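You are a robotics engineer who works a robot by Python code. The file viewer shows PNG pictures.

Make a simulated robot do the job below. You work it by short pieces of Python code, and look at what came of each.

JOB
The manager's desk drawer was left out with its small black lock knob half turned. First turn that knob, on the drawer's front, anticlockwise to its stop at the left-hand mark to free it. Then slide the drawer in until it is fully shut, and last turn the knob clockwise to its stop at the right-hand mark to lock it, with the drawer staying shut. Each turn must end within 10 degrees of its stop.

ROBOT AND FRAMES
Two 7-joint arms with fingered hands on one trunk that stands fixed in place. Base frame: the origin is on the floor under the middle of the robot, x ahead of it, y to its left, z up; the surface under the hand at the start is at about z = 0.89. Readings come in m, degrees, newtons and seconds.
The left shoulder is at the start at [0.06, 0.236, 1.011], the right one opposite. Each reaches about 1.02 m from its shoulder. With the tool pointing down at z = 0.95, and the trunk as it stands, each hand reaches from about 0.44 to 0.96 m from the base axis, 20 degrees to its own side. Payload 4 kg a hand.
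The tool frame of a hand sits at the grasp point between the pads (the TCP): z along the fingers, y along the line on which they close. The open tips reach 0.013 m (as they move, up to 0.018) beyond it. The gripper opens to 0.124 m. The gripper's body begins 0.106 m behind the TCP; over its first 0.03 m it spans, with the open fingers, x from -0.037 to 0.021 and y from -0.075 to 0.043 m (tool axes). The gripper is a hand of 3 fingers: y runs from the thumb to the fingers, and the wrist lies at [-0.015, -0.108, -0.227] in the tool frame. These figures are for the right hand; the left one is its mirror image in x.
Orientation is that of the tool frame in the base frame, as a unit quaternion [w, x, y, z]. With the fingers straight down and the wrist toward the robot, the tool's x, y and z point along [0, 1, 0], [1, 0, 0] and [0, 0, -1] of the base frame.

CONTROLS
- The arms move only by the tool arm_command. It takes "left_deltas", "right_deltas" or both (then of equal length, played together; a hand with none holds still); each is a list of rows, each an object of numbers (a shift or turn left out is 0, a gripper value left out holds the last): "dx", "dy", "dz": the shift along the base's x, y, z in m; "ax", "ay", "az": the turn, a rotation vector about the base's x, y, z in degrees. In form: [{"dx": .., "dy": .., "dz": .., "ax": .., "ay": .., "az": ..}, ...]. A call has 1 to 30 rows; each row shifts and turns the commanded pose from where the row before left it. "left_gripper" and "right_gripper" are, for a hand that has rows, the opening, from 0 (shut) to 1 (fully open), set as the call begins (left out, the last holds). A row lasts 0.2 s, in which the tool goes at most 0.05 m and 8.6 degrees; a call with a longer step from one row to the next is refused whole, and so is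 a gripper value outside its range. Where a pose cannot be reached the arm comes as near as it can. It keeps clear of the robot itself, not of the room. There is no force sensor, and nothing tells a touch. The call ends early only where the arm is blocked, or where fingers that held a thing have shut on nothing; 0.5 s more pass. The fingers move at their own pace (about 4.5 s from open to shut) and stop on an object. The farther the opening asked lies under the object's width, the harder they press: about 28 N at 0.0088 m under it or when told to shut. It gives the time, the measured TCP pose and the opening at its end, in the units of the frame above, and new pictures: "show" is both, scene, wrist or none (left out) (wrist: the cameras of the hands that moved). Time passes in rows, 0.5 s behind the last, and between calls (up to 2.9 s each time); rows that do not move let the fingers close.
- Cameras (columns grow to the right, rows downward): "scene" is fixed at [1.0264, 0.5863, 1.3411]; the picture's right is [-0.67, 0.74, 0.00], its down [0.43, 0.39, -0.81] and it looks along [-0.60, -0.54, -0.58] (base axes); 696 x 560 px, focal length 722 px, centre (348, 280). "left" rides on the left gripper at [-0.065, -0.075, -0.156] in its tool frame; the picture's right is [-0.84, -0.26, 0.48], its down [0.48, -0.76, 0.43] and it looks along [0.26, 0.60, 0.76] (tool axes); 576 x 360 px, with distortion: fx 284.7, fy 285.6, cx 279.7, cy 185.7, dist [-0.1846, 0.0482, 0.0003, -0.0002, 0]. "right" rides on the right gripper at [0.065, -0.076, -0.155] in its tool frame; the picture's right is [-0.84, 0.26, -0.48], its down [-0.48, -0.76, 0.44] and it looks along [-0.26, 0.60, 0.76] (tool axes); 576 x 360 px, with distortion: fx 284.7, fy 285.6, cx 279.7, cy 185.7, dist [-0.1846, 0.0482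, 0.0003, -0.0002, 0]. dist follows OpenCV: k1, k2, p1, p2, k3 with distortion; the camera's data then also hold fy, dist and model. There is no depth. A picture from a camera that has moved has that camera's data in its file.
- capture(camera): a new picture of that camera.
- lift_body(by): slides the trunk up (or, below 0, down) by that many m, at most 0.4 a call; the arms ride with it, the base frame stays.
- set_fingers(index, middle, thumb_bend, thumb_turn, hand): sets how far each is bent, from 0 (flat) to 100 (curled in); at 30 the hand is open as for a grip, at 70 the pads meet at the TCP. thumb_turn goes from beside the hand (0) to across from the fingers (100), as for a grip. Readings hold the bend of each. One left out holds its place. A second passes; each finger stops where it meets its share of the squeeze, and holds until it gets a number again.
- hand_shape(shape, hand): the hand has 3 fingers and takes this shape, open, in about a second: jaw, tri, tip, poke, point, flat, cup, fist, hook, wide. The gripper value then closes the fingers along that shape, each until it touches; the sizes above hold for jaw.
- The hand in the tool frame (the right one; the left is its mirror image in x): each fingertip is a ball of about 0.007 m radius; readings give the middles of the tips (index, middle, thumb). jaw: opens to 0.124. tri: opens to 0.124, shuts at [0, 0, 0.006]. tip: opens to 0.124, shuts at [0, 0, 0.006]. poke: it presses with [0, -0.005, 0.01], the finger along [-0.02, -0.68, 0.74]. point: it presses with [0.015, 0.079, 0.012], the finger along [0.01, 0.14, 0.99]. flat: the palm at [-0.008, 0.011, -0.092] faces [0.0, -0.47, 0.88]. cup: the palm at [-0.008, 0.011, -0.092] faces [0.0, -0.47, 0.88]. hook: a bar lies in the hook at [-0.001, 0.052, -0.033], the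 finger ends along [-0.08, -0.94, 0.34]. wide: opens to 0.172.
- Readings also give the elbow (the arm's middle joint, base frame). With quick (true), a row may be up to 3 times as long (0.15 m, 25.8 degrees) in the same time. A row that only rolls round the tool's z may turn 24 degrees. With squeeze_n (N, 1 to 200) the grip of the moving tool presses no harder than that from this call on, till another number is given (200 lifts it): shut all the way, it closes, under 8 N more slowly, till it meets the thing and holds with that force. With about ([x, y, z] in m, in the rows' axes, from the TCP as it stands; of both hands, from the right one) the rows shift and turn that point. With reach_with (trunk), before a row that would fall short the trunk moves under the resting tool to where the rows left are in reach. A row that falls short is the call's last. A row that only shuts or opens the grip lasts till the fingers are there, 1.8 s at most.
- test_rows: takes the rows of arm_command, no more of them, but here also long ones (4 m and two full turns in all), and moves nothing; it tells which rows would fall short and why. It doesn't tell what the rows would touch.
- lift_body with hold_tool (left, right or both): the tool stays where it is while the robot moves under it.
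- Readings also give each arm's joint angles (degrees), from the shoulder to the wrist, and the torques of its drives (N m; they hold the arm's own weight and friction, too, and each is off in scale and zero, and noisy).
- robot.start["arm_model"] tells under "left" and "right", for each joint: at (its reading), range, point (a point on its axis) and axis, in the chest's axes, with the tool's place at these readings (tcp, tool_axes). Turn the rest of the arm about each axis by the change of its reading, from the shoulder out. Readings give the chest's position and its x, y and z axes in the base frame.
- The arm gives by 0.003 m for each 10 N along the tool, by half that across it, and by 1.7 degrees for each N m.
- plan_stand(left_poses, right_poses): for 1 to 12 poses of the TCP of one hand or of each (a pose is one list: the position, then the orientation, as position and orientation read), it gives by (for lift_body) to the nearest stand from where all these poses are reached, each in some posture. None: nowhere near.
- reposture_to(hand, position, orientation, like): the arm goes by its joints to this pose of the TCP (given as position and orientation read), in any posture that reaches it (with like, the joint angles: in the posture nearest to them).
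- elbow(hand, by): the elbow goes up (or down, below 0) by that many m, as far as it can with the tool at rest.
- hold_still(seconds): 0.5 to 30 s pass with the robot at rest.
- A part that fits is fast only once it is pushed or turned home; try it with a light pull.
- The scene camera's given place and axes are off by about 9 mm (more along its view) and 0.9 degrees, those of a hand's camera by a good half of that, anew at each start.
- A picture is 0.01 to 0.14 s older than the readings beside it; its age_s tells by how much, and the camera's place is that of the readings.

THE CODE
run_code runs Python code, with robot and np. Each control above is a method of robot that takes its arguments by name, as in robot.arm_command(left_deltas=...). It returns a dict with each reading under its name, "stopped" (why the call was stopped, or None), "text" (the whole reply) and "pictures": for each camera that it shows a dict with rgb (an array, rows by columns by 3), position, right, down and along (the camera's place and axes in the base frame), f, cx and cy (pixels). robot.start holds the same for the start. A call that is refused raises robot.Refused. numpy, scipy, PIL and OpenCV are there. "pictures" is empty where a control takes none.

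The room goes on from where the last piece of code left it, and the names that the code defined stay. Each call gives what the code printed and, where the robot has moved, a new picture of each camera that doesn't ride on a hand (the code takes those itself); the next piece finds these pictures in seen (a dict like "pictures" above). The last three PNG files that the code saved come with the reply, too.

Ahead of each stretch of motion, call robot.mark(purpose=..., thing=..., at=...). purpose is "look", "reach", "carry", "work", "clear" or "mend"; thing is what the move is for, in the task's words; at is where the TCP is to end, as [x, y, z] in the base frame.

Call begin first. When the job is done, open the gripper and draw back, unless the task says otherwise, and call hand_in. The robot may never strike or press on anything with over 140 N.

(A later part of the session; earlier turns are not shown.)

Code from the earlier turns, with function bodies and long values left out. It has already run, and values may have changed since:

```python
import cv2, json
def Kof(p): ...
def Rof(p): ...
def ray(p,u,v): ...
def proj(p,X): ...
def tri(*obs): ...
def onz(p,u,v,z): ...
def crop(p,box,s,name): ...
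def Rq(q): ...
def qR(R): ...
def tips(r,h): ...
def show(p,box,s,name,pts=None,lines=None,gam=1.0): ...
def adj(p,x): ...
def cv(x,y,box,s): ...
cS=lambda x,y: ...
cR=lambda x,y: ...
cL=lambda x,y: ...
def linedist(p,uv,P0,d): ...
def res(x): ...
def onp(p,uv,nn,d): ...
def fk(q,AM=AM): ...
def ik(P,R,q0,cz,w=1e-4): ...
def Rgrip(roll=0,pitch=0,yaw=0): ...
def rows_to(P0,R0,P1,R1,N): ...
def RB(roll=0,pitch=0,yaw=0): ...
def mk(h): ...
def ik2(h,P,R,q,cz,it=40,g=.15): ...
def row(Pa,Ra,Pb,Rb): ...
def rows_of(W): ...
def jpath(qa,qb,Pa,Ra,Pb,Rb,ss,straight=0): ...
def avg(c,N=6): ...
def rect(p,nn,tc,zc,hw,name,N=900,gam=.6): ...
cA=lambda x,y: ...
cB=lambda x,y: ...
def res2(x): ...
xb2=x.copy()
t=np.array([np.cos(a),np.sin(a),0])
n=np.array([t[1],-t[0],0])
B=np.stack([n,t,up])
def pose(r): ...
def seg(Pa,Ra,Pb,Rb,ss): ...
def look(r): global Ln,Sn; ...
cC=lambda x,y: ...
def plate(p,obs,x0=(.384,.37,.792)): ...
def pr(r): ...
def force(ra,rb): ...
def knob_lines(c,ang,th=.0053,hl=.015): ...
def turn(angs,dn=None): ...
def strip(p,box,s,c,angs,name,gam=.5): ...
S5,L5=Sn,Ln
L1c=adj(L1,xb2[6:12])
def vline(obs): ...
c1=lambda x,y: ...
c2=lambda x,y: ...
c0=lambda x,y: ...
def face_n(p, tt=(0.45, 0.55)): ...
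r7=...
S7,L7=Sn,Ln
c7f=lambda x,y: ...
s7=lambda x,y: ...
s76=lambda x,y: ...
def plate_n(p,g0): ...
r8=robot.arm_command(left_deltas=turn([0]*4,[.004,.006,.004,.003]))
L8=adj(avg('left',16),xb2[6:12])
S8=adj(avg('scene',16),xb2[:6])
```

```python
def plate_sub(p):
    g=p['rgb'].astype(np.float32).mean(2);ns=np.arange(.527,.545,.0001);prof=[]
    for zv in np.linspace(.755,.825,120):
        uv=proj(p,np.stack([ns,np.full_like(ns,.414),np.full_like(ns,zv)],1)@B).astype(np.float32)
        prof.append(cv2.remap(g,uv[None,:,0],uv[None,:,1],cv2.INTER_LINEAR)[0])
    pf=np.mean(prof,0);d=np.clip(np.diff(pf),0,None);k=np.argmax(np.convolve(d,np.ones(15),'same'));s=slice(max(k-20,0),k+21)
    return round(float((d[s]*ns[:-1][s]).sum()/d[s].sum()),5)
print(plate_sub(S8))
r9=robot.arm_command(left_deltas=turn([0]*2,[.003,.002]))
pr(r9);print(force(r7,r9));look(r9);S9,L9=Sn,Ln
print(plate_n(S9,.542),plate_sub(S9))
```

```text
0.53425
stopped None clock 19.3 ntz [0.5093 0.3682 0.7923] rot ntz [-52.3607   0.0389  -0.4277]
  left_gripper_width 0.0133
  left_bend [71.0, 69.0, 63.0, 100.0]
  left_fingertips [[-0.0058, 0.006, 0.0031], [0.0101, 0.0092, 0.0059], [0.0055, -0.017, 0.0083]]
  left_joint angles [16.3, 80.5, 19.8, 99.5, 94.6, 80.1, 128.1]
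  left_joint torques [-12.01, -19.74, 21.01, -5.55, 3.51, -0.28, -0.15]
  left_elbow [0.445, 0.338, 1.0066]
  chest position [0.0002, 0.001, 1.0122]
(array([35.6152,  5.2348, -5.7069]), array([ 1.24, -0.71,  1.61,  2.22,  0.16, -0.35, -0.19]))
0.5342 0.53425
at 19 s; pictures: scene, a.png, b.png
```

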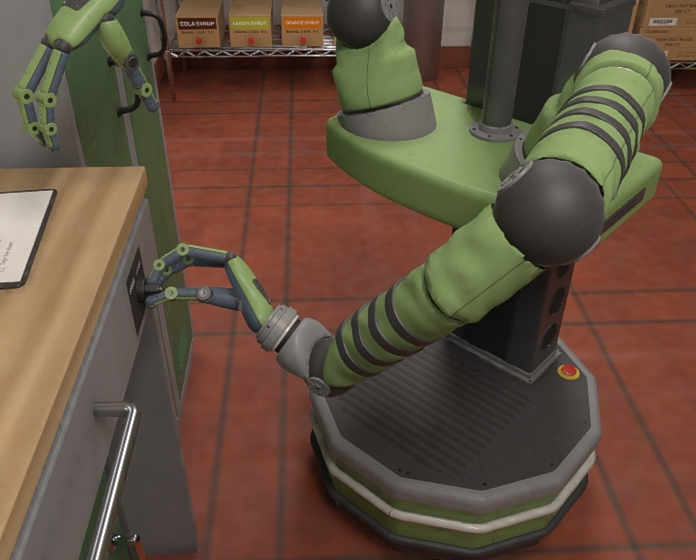

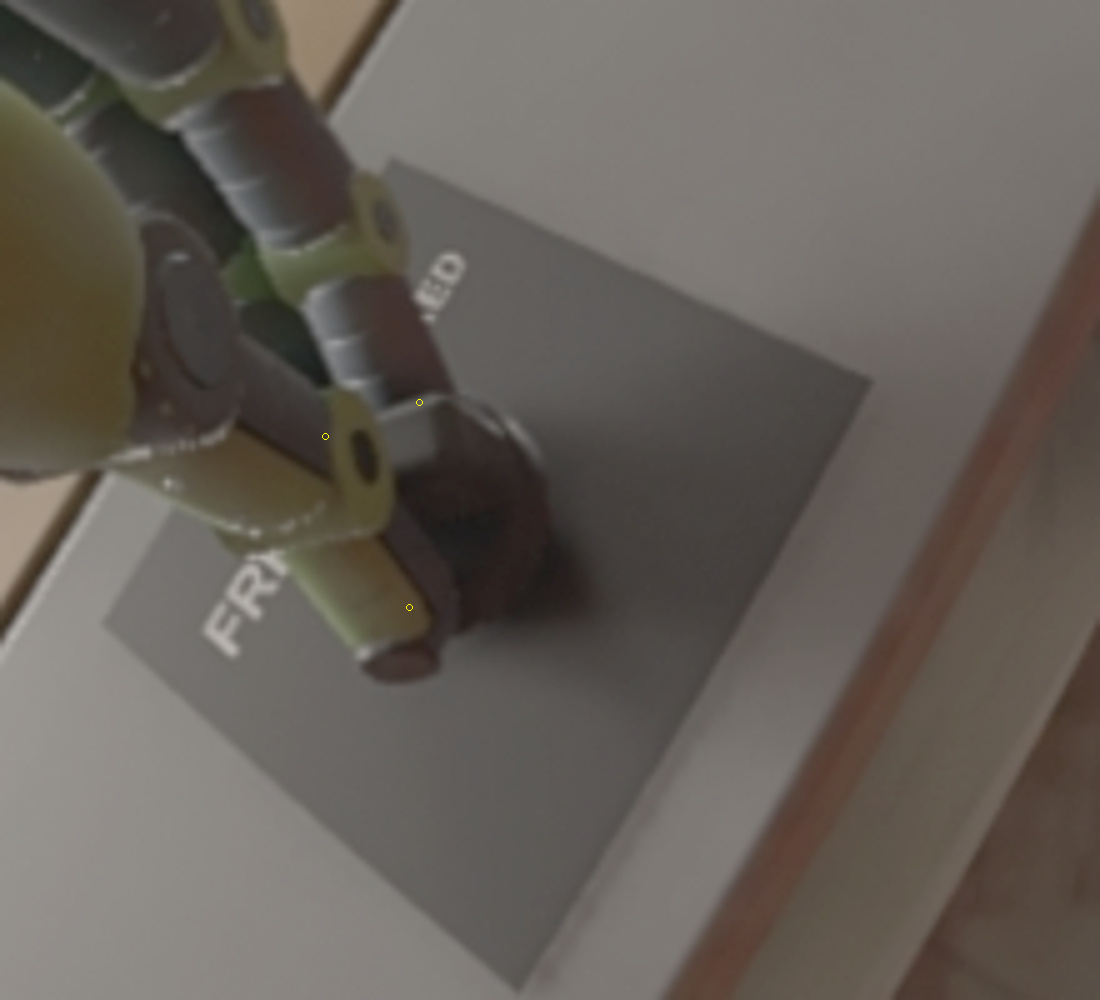

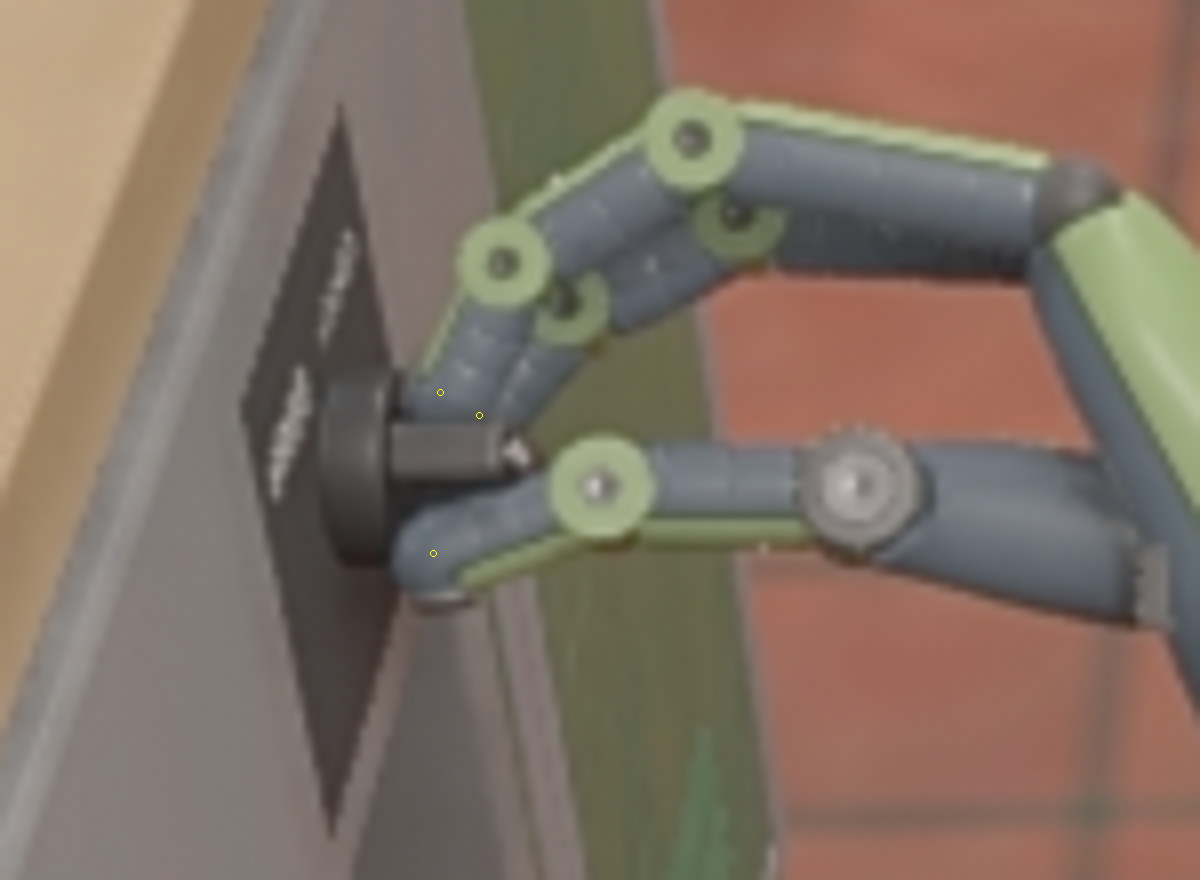

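```python
rows=turn([0,4,8,10,11,11,11,11,11,10,8,6,4],[-.006,-.004,-.0005]+[0]*10)
ab=[float(c) for c in B.T@np.array([0,.0025,0.])]
tx=robot.test_rows(left_deltas=rows)['text'];print(tx)
rows=turn([0,3,6.5]+[8.5]*10+[6.5,4],[-.006,-.004,-.0005]+[0]*12)
if tx.startswith('every'):
    robot.mark(purpose='work',thing='lock knob',at=[float(c) for c in pose(r9)[0]])
    r10=robot.arm_command(left_deltas=rows,about=ab)
    pr(r10);look(r10);S10,L10=Sn,Ln
    print(plate_sub(S10))
```

```text
every row is in reach
left fingertips at the last pose, as now bent (base frame): [[0.625, -0.104, 0.784], [0.616, -0.115, 0.792], [0.632, -0.103, 0.809]]
stopped None clock 22.9 ntz [0.507  0.3718 0.7897] rot ntz [52.3023 -0.1486 -0.3179]
  left_gripper_width 0.0118
  left_bend [70.0, 70.0, 64.0, 100.0]
  left_fingertips [[-0.0057, 0.0087, 0.0034], [0.01, 0.0072, 0.0049], [0.0029, -0.0169, 0.0075]]
  left_joint angles [-8.8, 54.9, 2.1, 115.8, 117.5, 36.6, 45.0]
  left_joint torques [-9.2, -19.1, 10.25, -4.31, -0.02, 3.16, -0.46]
  left_elbow [0.4029, 0.2502, 1.2143]
  chest position [0.0034, 0.0004, 1.0107]
0.53426
at 23 s; pictures: scene, a.png, b.png
```

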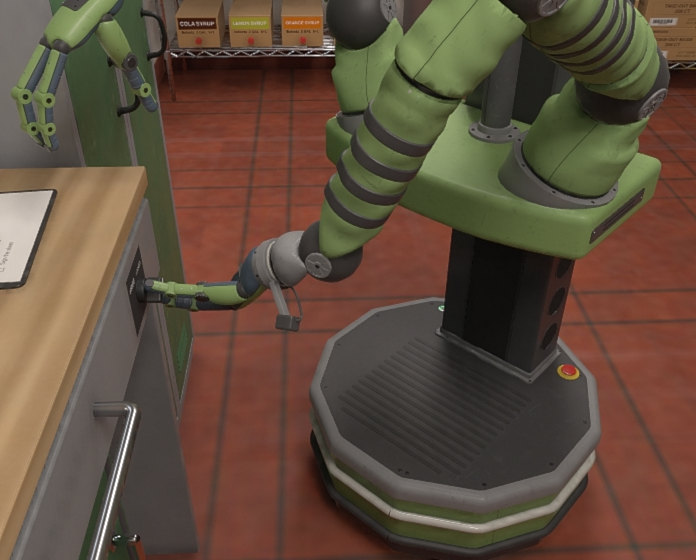

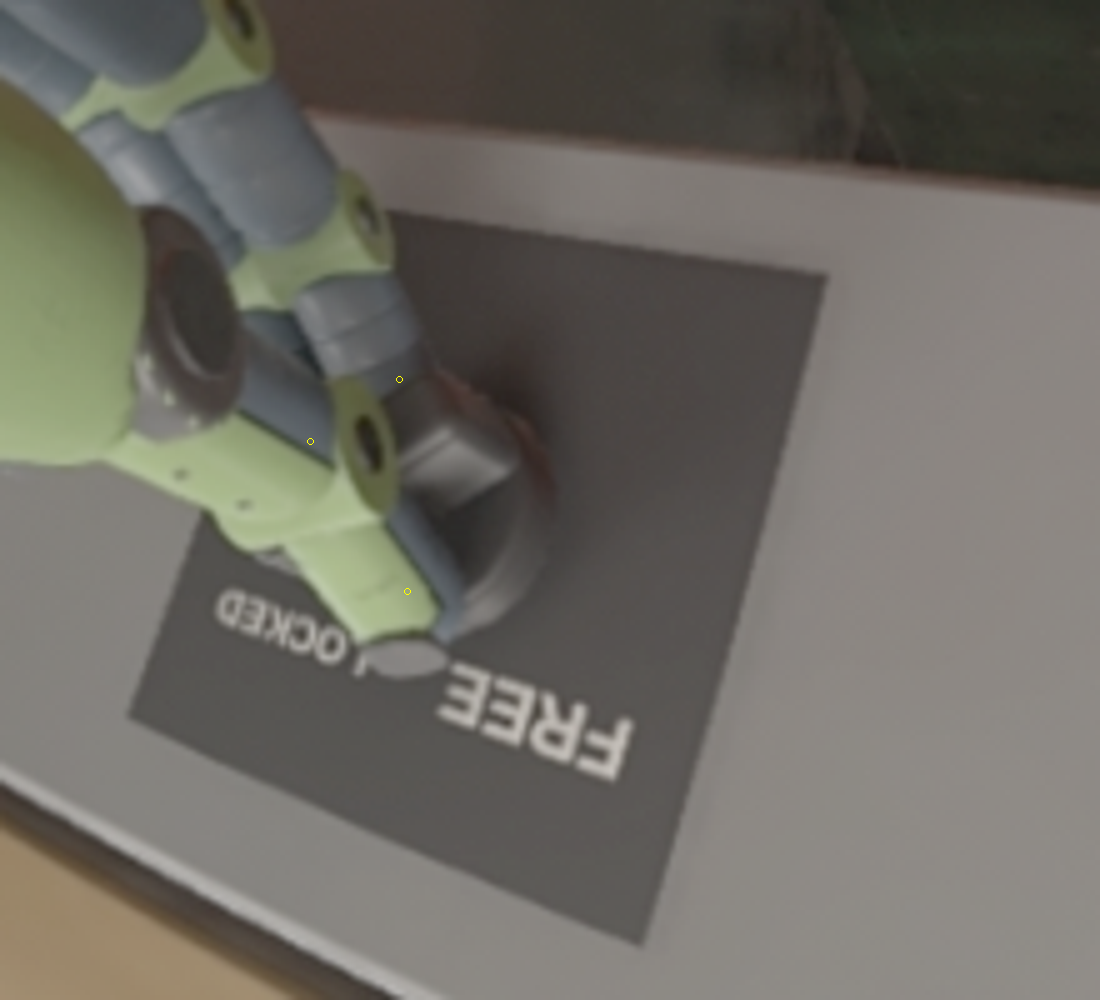

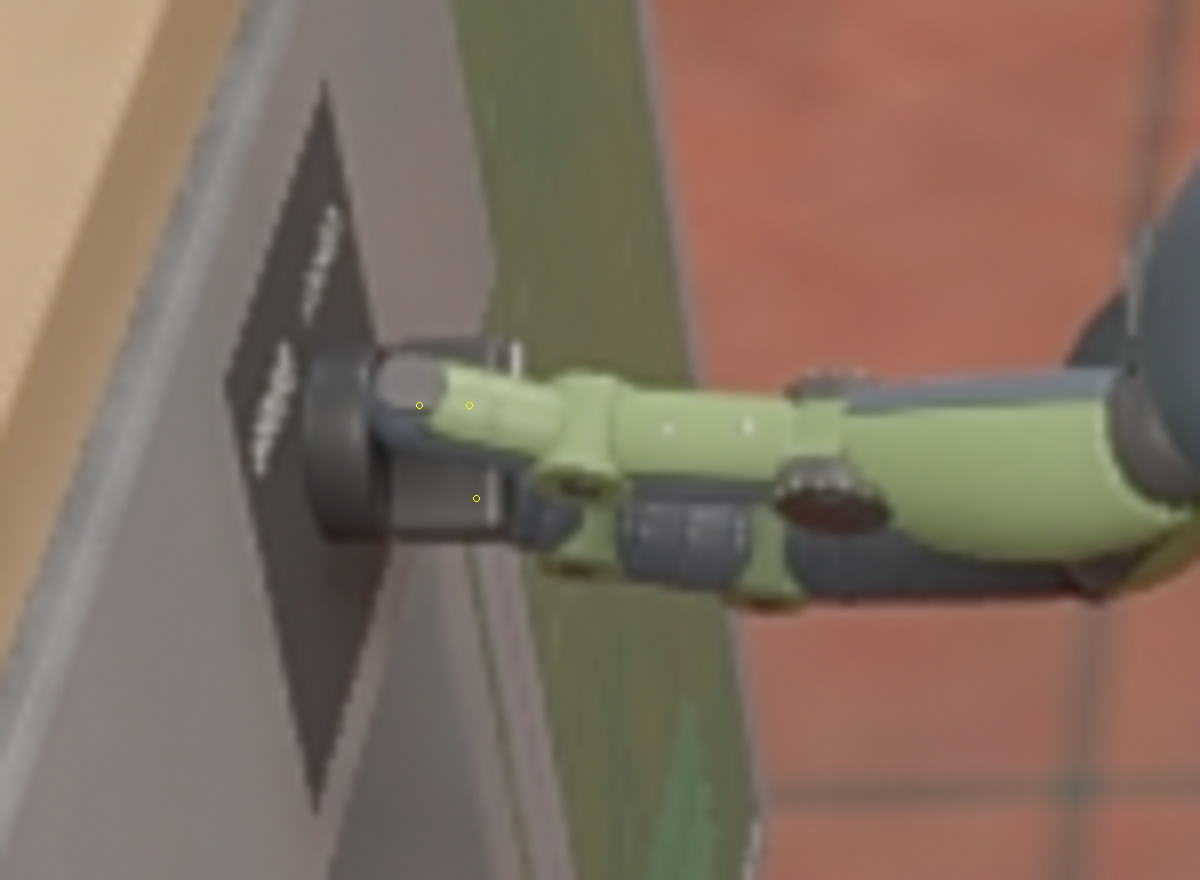

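```python
c10,e=plate(L10,[((1,-1),cC(830,276)),((1,1),cC(643,946)),((-1,1),cC(127,716))],(.53,.37,.79));print(c10,e)
rect(L10,c10[0]-.0315,c10[1],c10[2],.03,'a.png',N=720,gam=.5)
rect(L10,c10[0]-.012,c10[1],c10[2],.03,'b.png',N=720,gam=.5)
strip(L10,(240,215,320,295),7,c10,[None,35,40,45],'c.png')
import os; os.remove('/tmp/t.png')
```

```text
[0.5338 0.3717 0.7924] [-0.3 -0.2  0.2 -0.1  0.   0.4]
at 23 s; pictures: a.png, b.png, c.png
```

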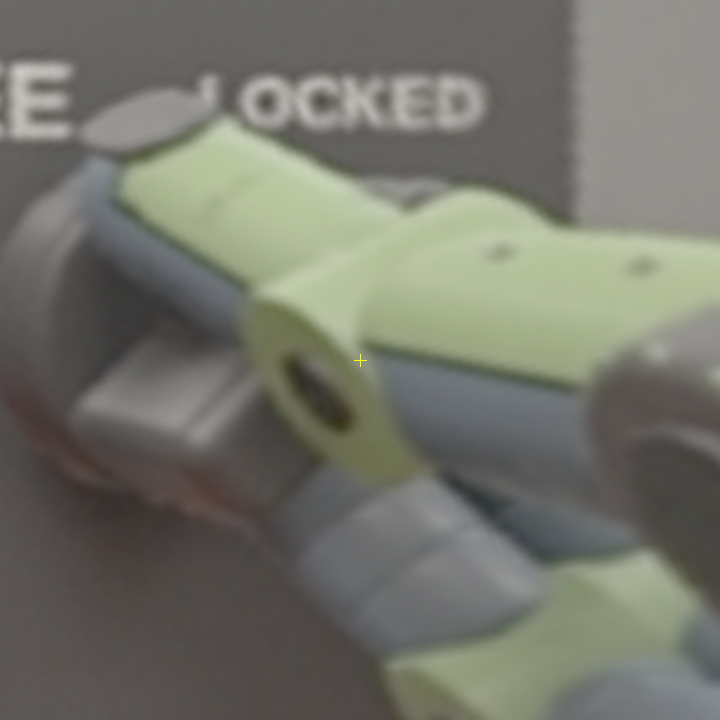

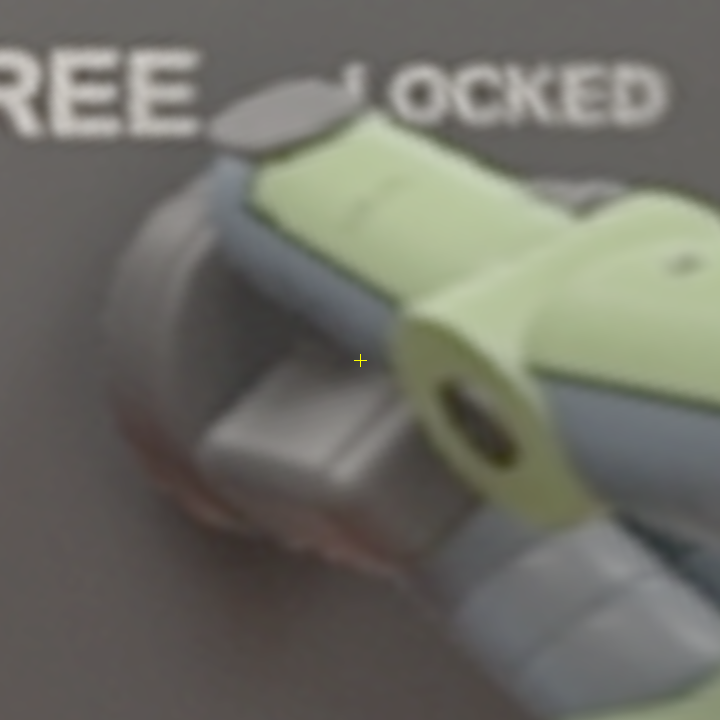

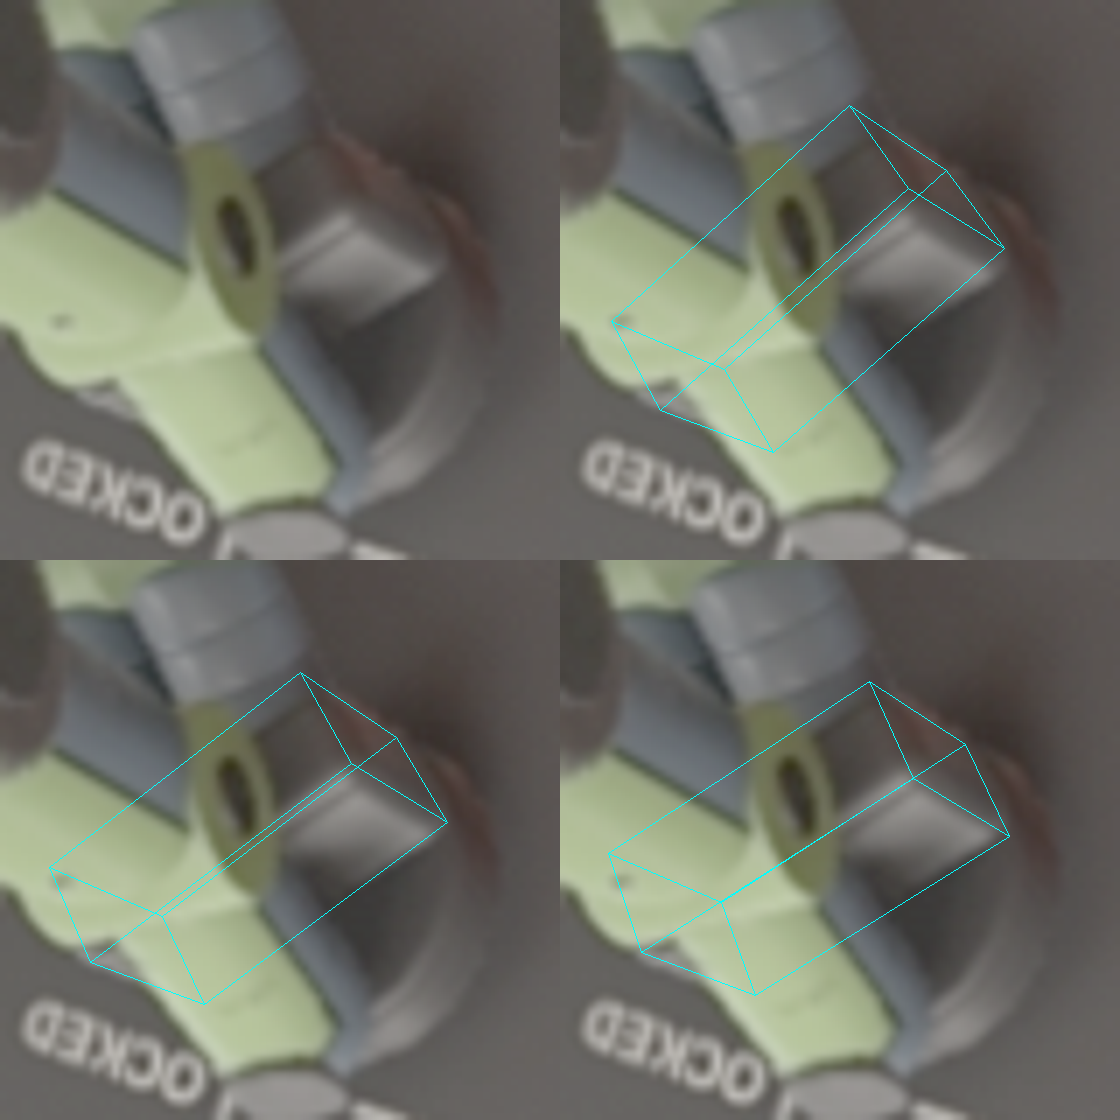

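```python
r11=robot.arm_command(left_deltas=turn([4,3.5]),about=[float(c) for c in B.T@np.array([0,0,.0025])])
pr(r11);look(r11);S11,L11=Sn,Ln
print(plate_sub(S11))
```

```text
stopped None clock 24.0 ntz [0.507  0.3716 0.7897] rot ntz [59.7348 -0.0574 -0.2926]
  left_gripper_width 0.0119
  left_bend [69.0, 70.0, 64.0, 100.0]
  left_fingertips [[-0.0039, 0.0095, 0.0036], [0.0103, 0.0061, 0.0053], [0.0029, -0.0169, 0.0075]]
  left_joint angles [-13.3, 54.3, -1.2, 117.1, 125.2, 36.1, 35.6]
  left_joint torques [-9.28, -17.93, 8.93, -4.44, -0.12, 2.8, -0.53]
  left_elbow [0.3977, 0.2296, 1.2244]
  chest position [0.0032, 0.0005, 1.0108]
0.53426
at 24 s; pictures: scene, a.png, b.png
```

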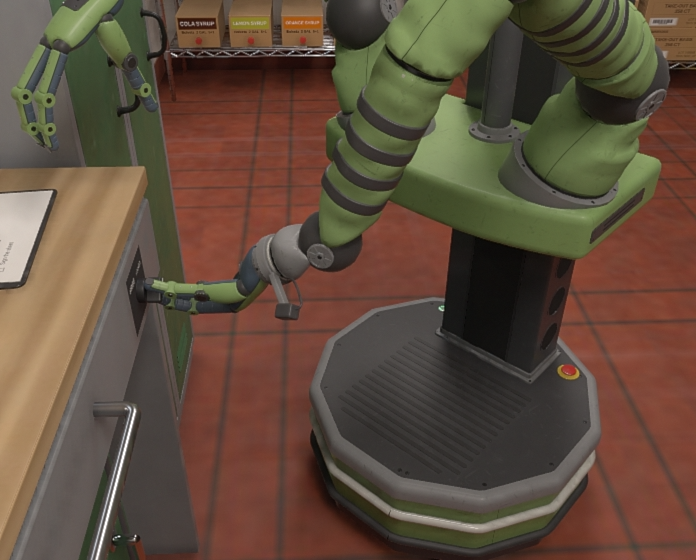

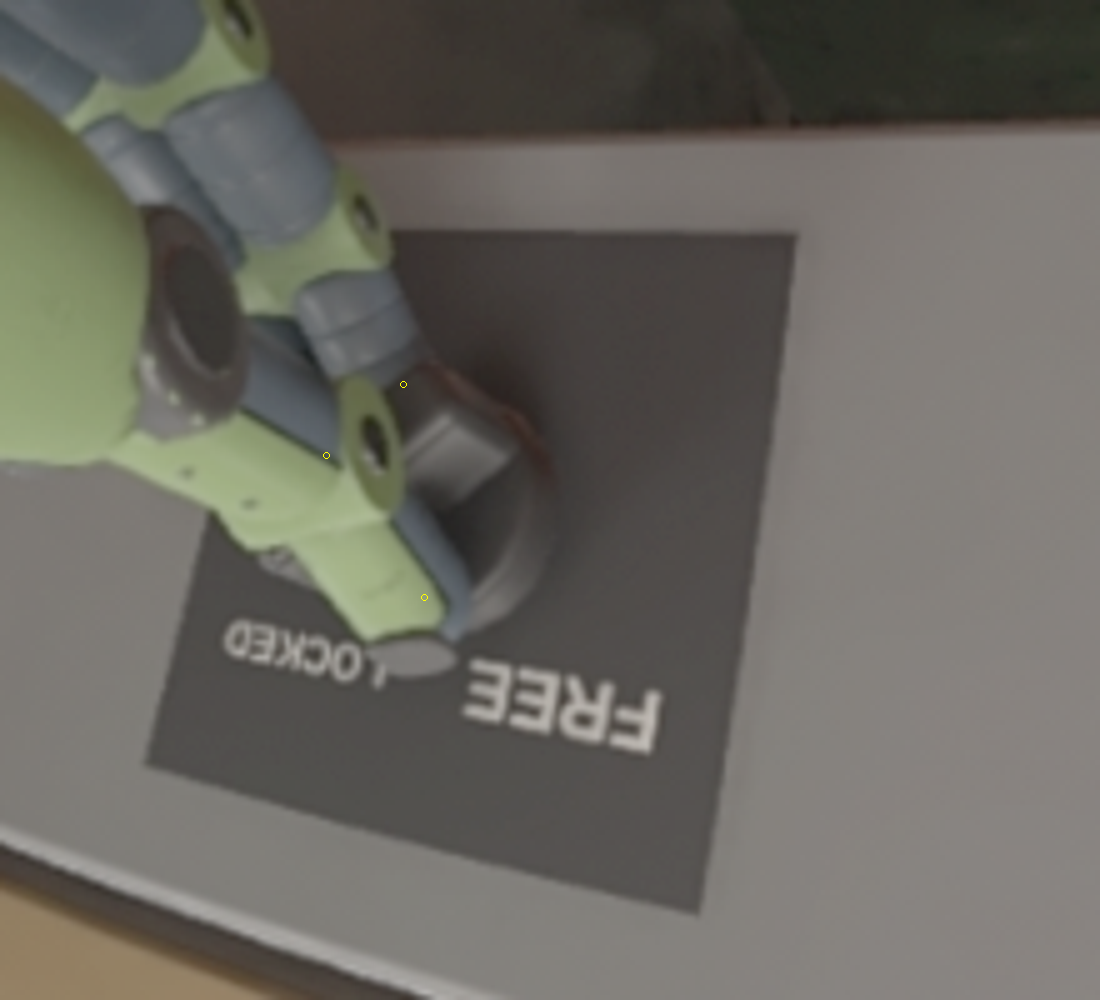

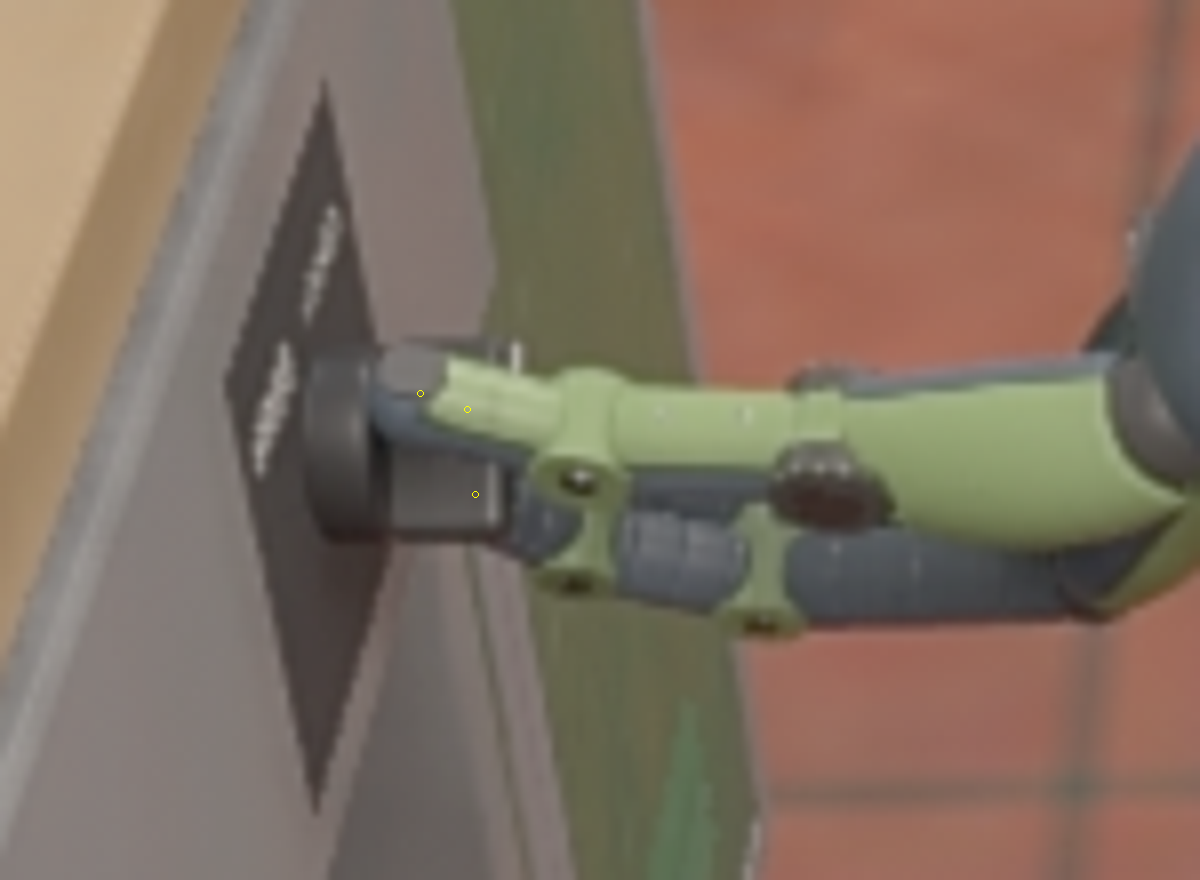

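```python
c11,e=plate(L11,[((1,-1),cC(797,235)),((1,1),cC(700,914)),((-1,1),cC(145,765))],(.53,.37,.79));print(c11,e)
rect(L11,c11[0]-.0315,c11[1],c11[2],.03,'a.png',N=720,gam=.5)
strip(L11,(240,215,320,295),7,c11,[None,40,45,50],'c.png');os.remove('/tmp/t.png')
print(robot.test_rows(left_deltas=turn([0],[-.12]))['text'])
```

```text
[0.5334 0.3692 0.7923] [-0.1 -0.1  0.  -0.1  0.   0.2]
every row is in reach
left fingertips at the last pose, as now bent (base frame): [[0.542, -0.018, 0.781], [0.535, -0.026, 0.79], [0.549, -0.016, 0.807]]
at 24 s; pictures: scene, a.png, c.png
```

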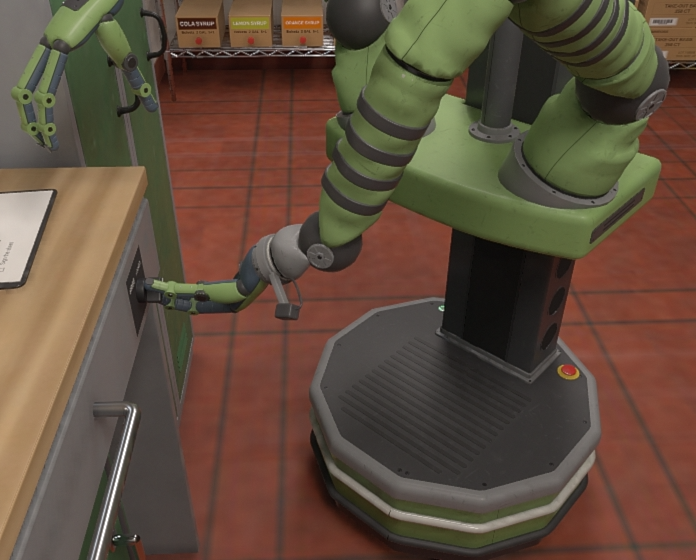

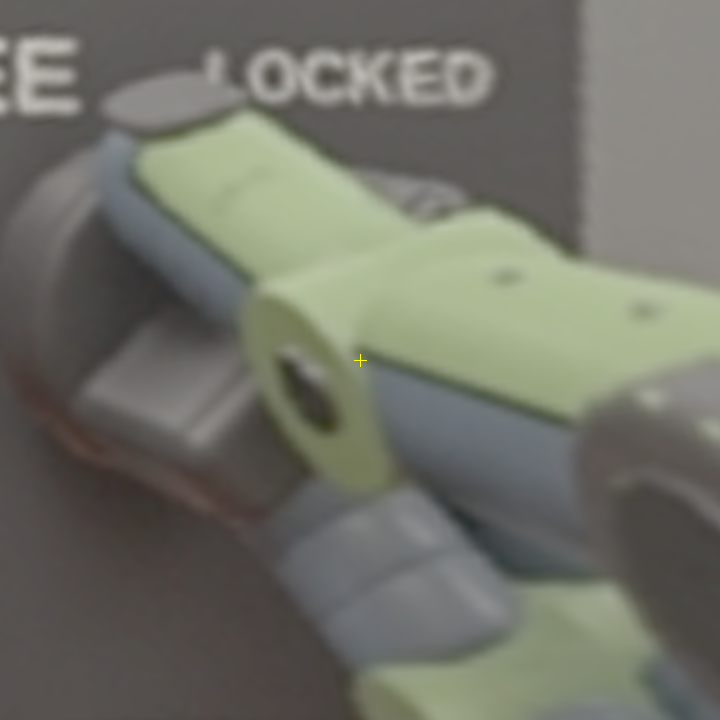

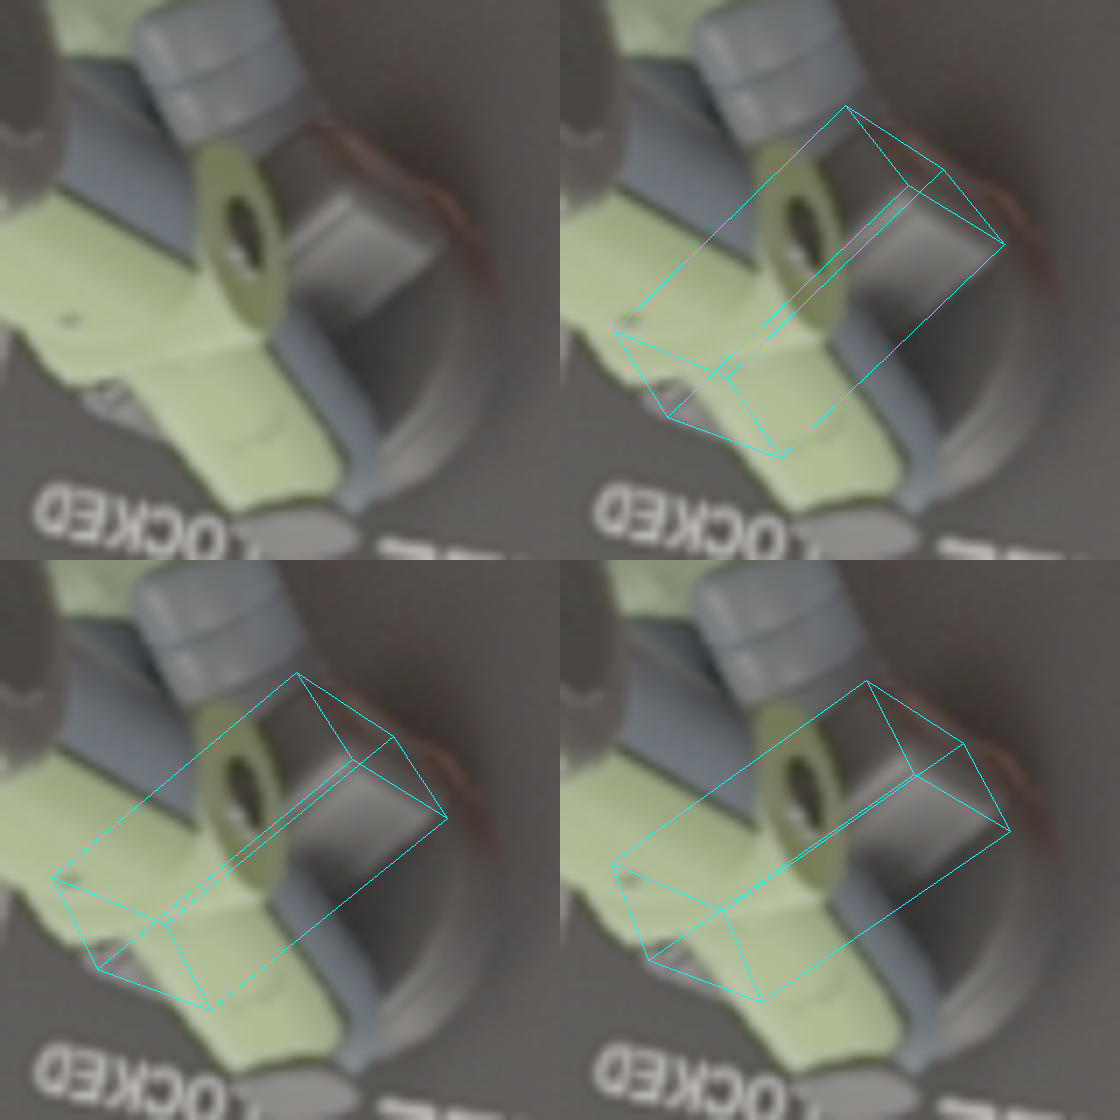

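```python
robot.mark(purpose='clear',thing='lock knob',at=[float(c) for c in pose(r11)[0]-.115*n])
r12=robot.arm_command(left_deltas=turn([0]*13,[-.003,-.002,-.0005,-.0005,-.003,-.008,-.014,-.02,-.02,-.02,-.015,-.01,-.004]),left_gripper=1.0)
pr(r12)
```

```text
stopped None clock 27.6 ntz [0.3917 0.3729 0.7922] rot ntz [60.2753 -0.208   0.2557]
  left_gripper_width 0.1185
  left_bend [30.0, 30.0, 23.0, 98.0]
  left_fingertips [[-0.0081, 0.0689, 0.0045], [0.0088, 0.0696, 0.0053], [0.0, -0.0694, 0.0016]]
  left_joint angles [-9.0, 47.8, -6.5, 134.3, 125.7, 46.2, 24.8]
  left_joint torques [-5.48, -14.5, 3.2, -0.57, -0.23, 1.43, 0.06]
  left_elbow [0.3764, 0.2722, 1.2517]
  chest position [0.0034, 0.0, 1.0107]
at 28 s; pictures: scene
```

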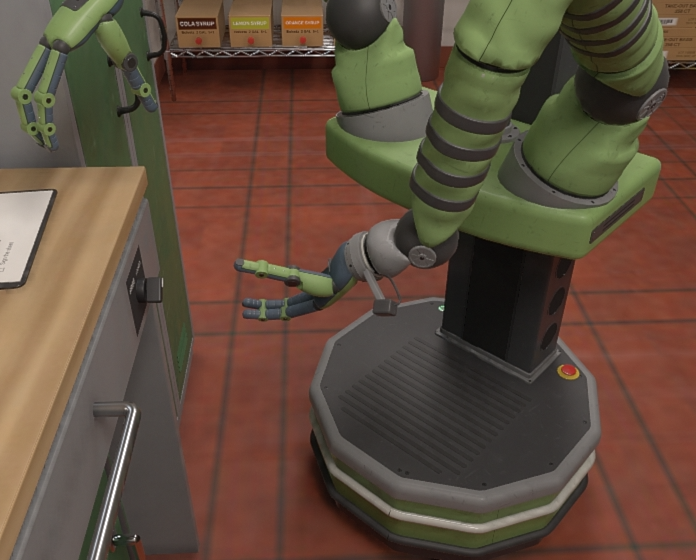

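```python
L12=adj(avg('left'),xb2[6:12]);S12=adj(avg('scene'),xb2[:6])
print(plate_sub(S12))
rect(L12,.5338,.371,.7925,.06,'a.png')
show(S12,(95,190,215,350),6,'b.png',gam=.7)
show(avg('right'),(0,0,576,360),2,'c.png')
```

```text
0.53426
at 28 s; pictures: a.png, b.png, c.png
```

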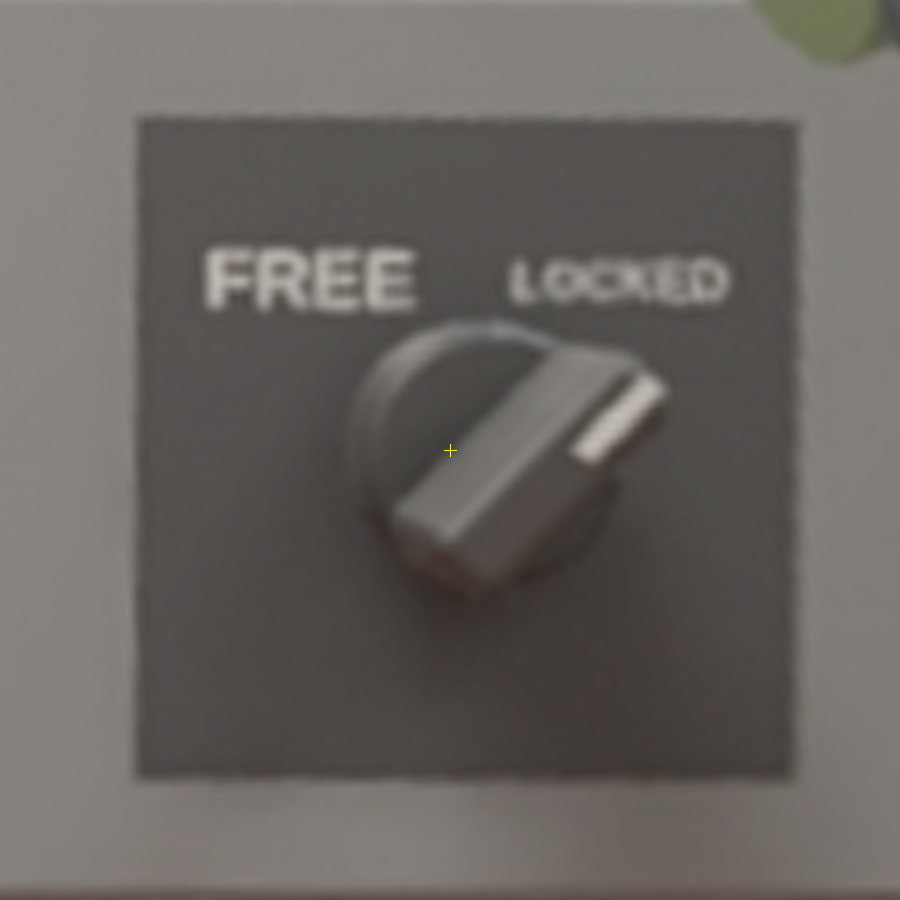

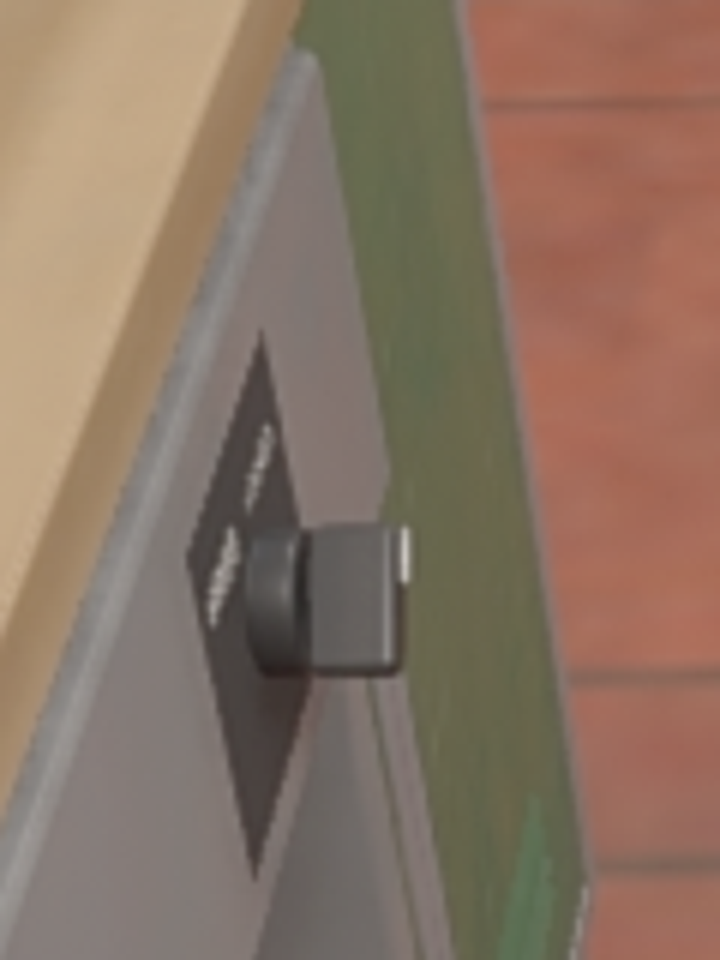

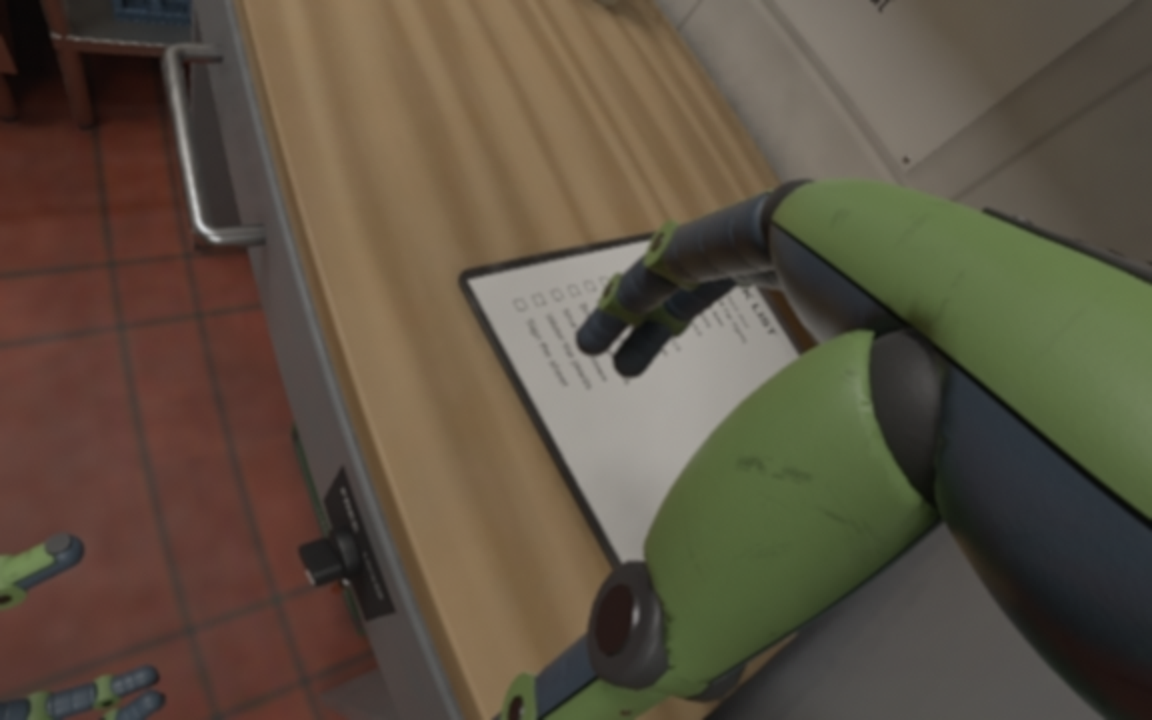

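Request:
hand_in()

```text
Handed in.
```

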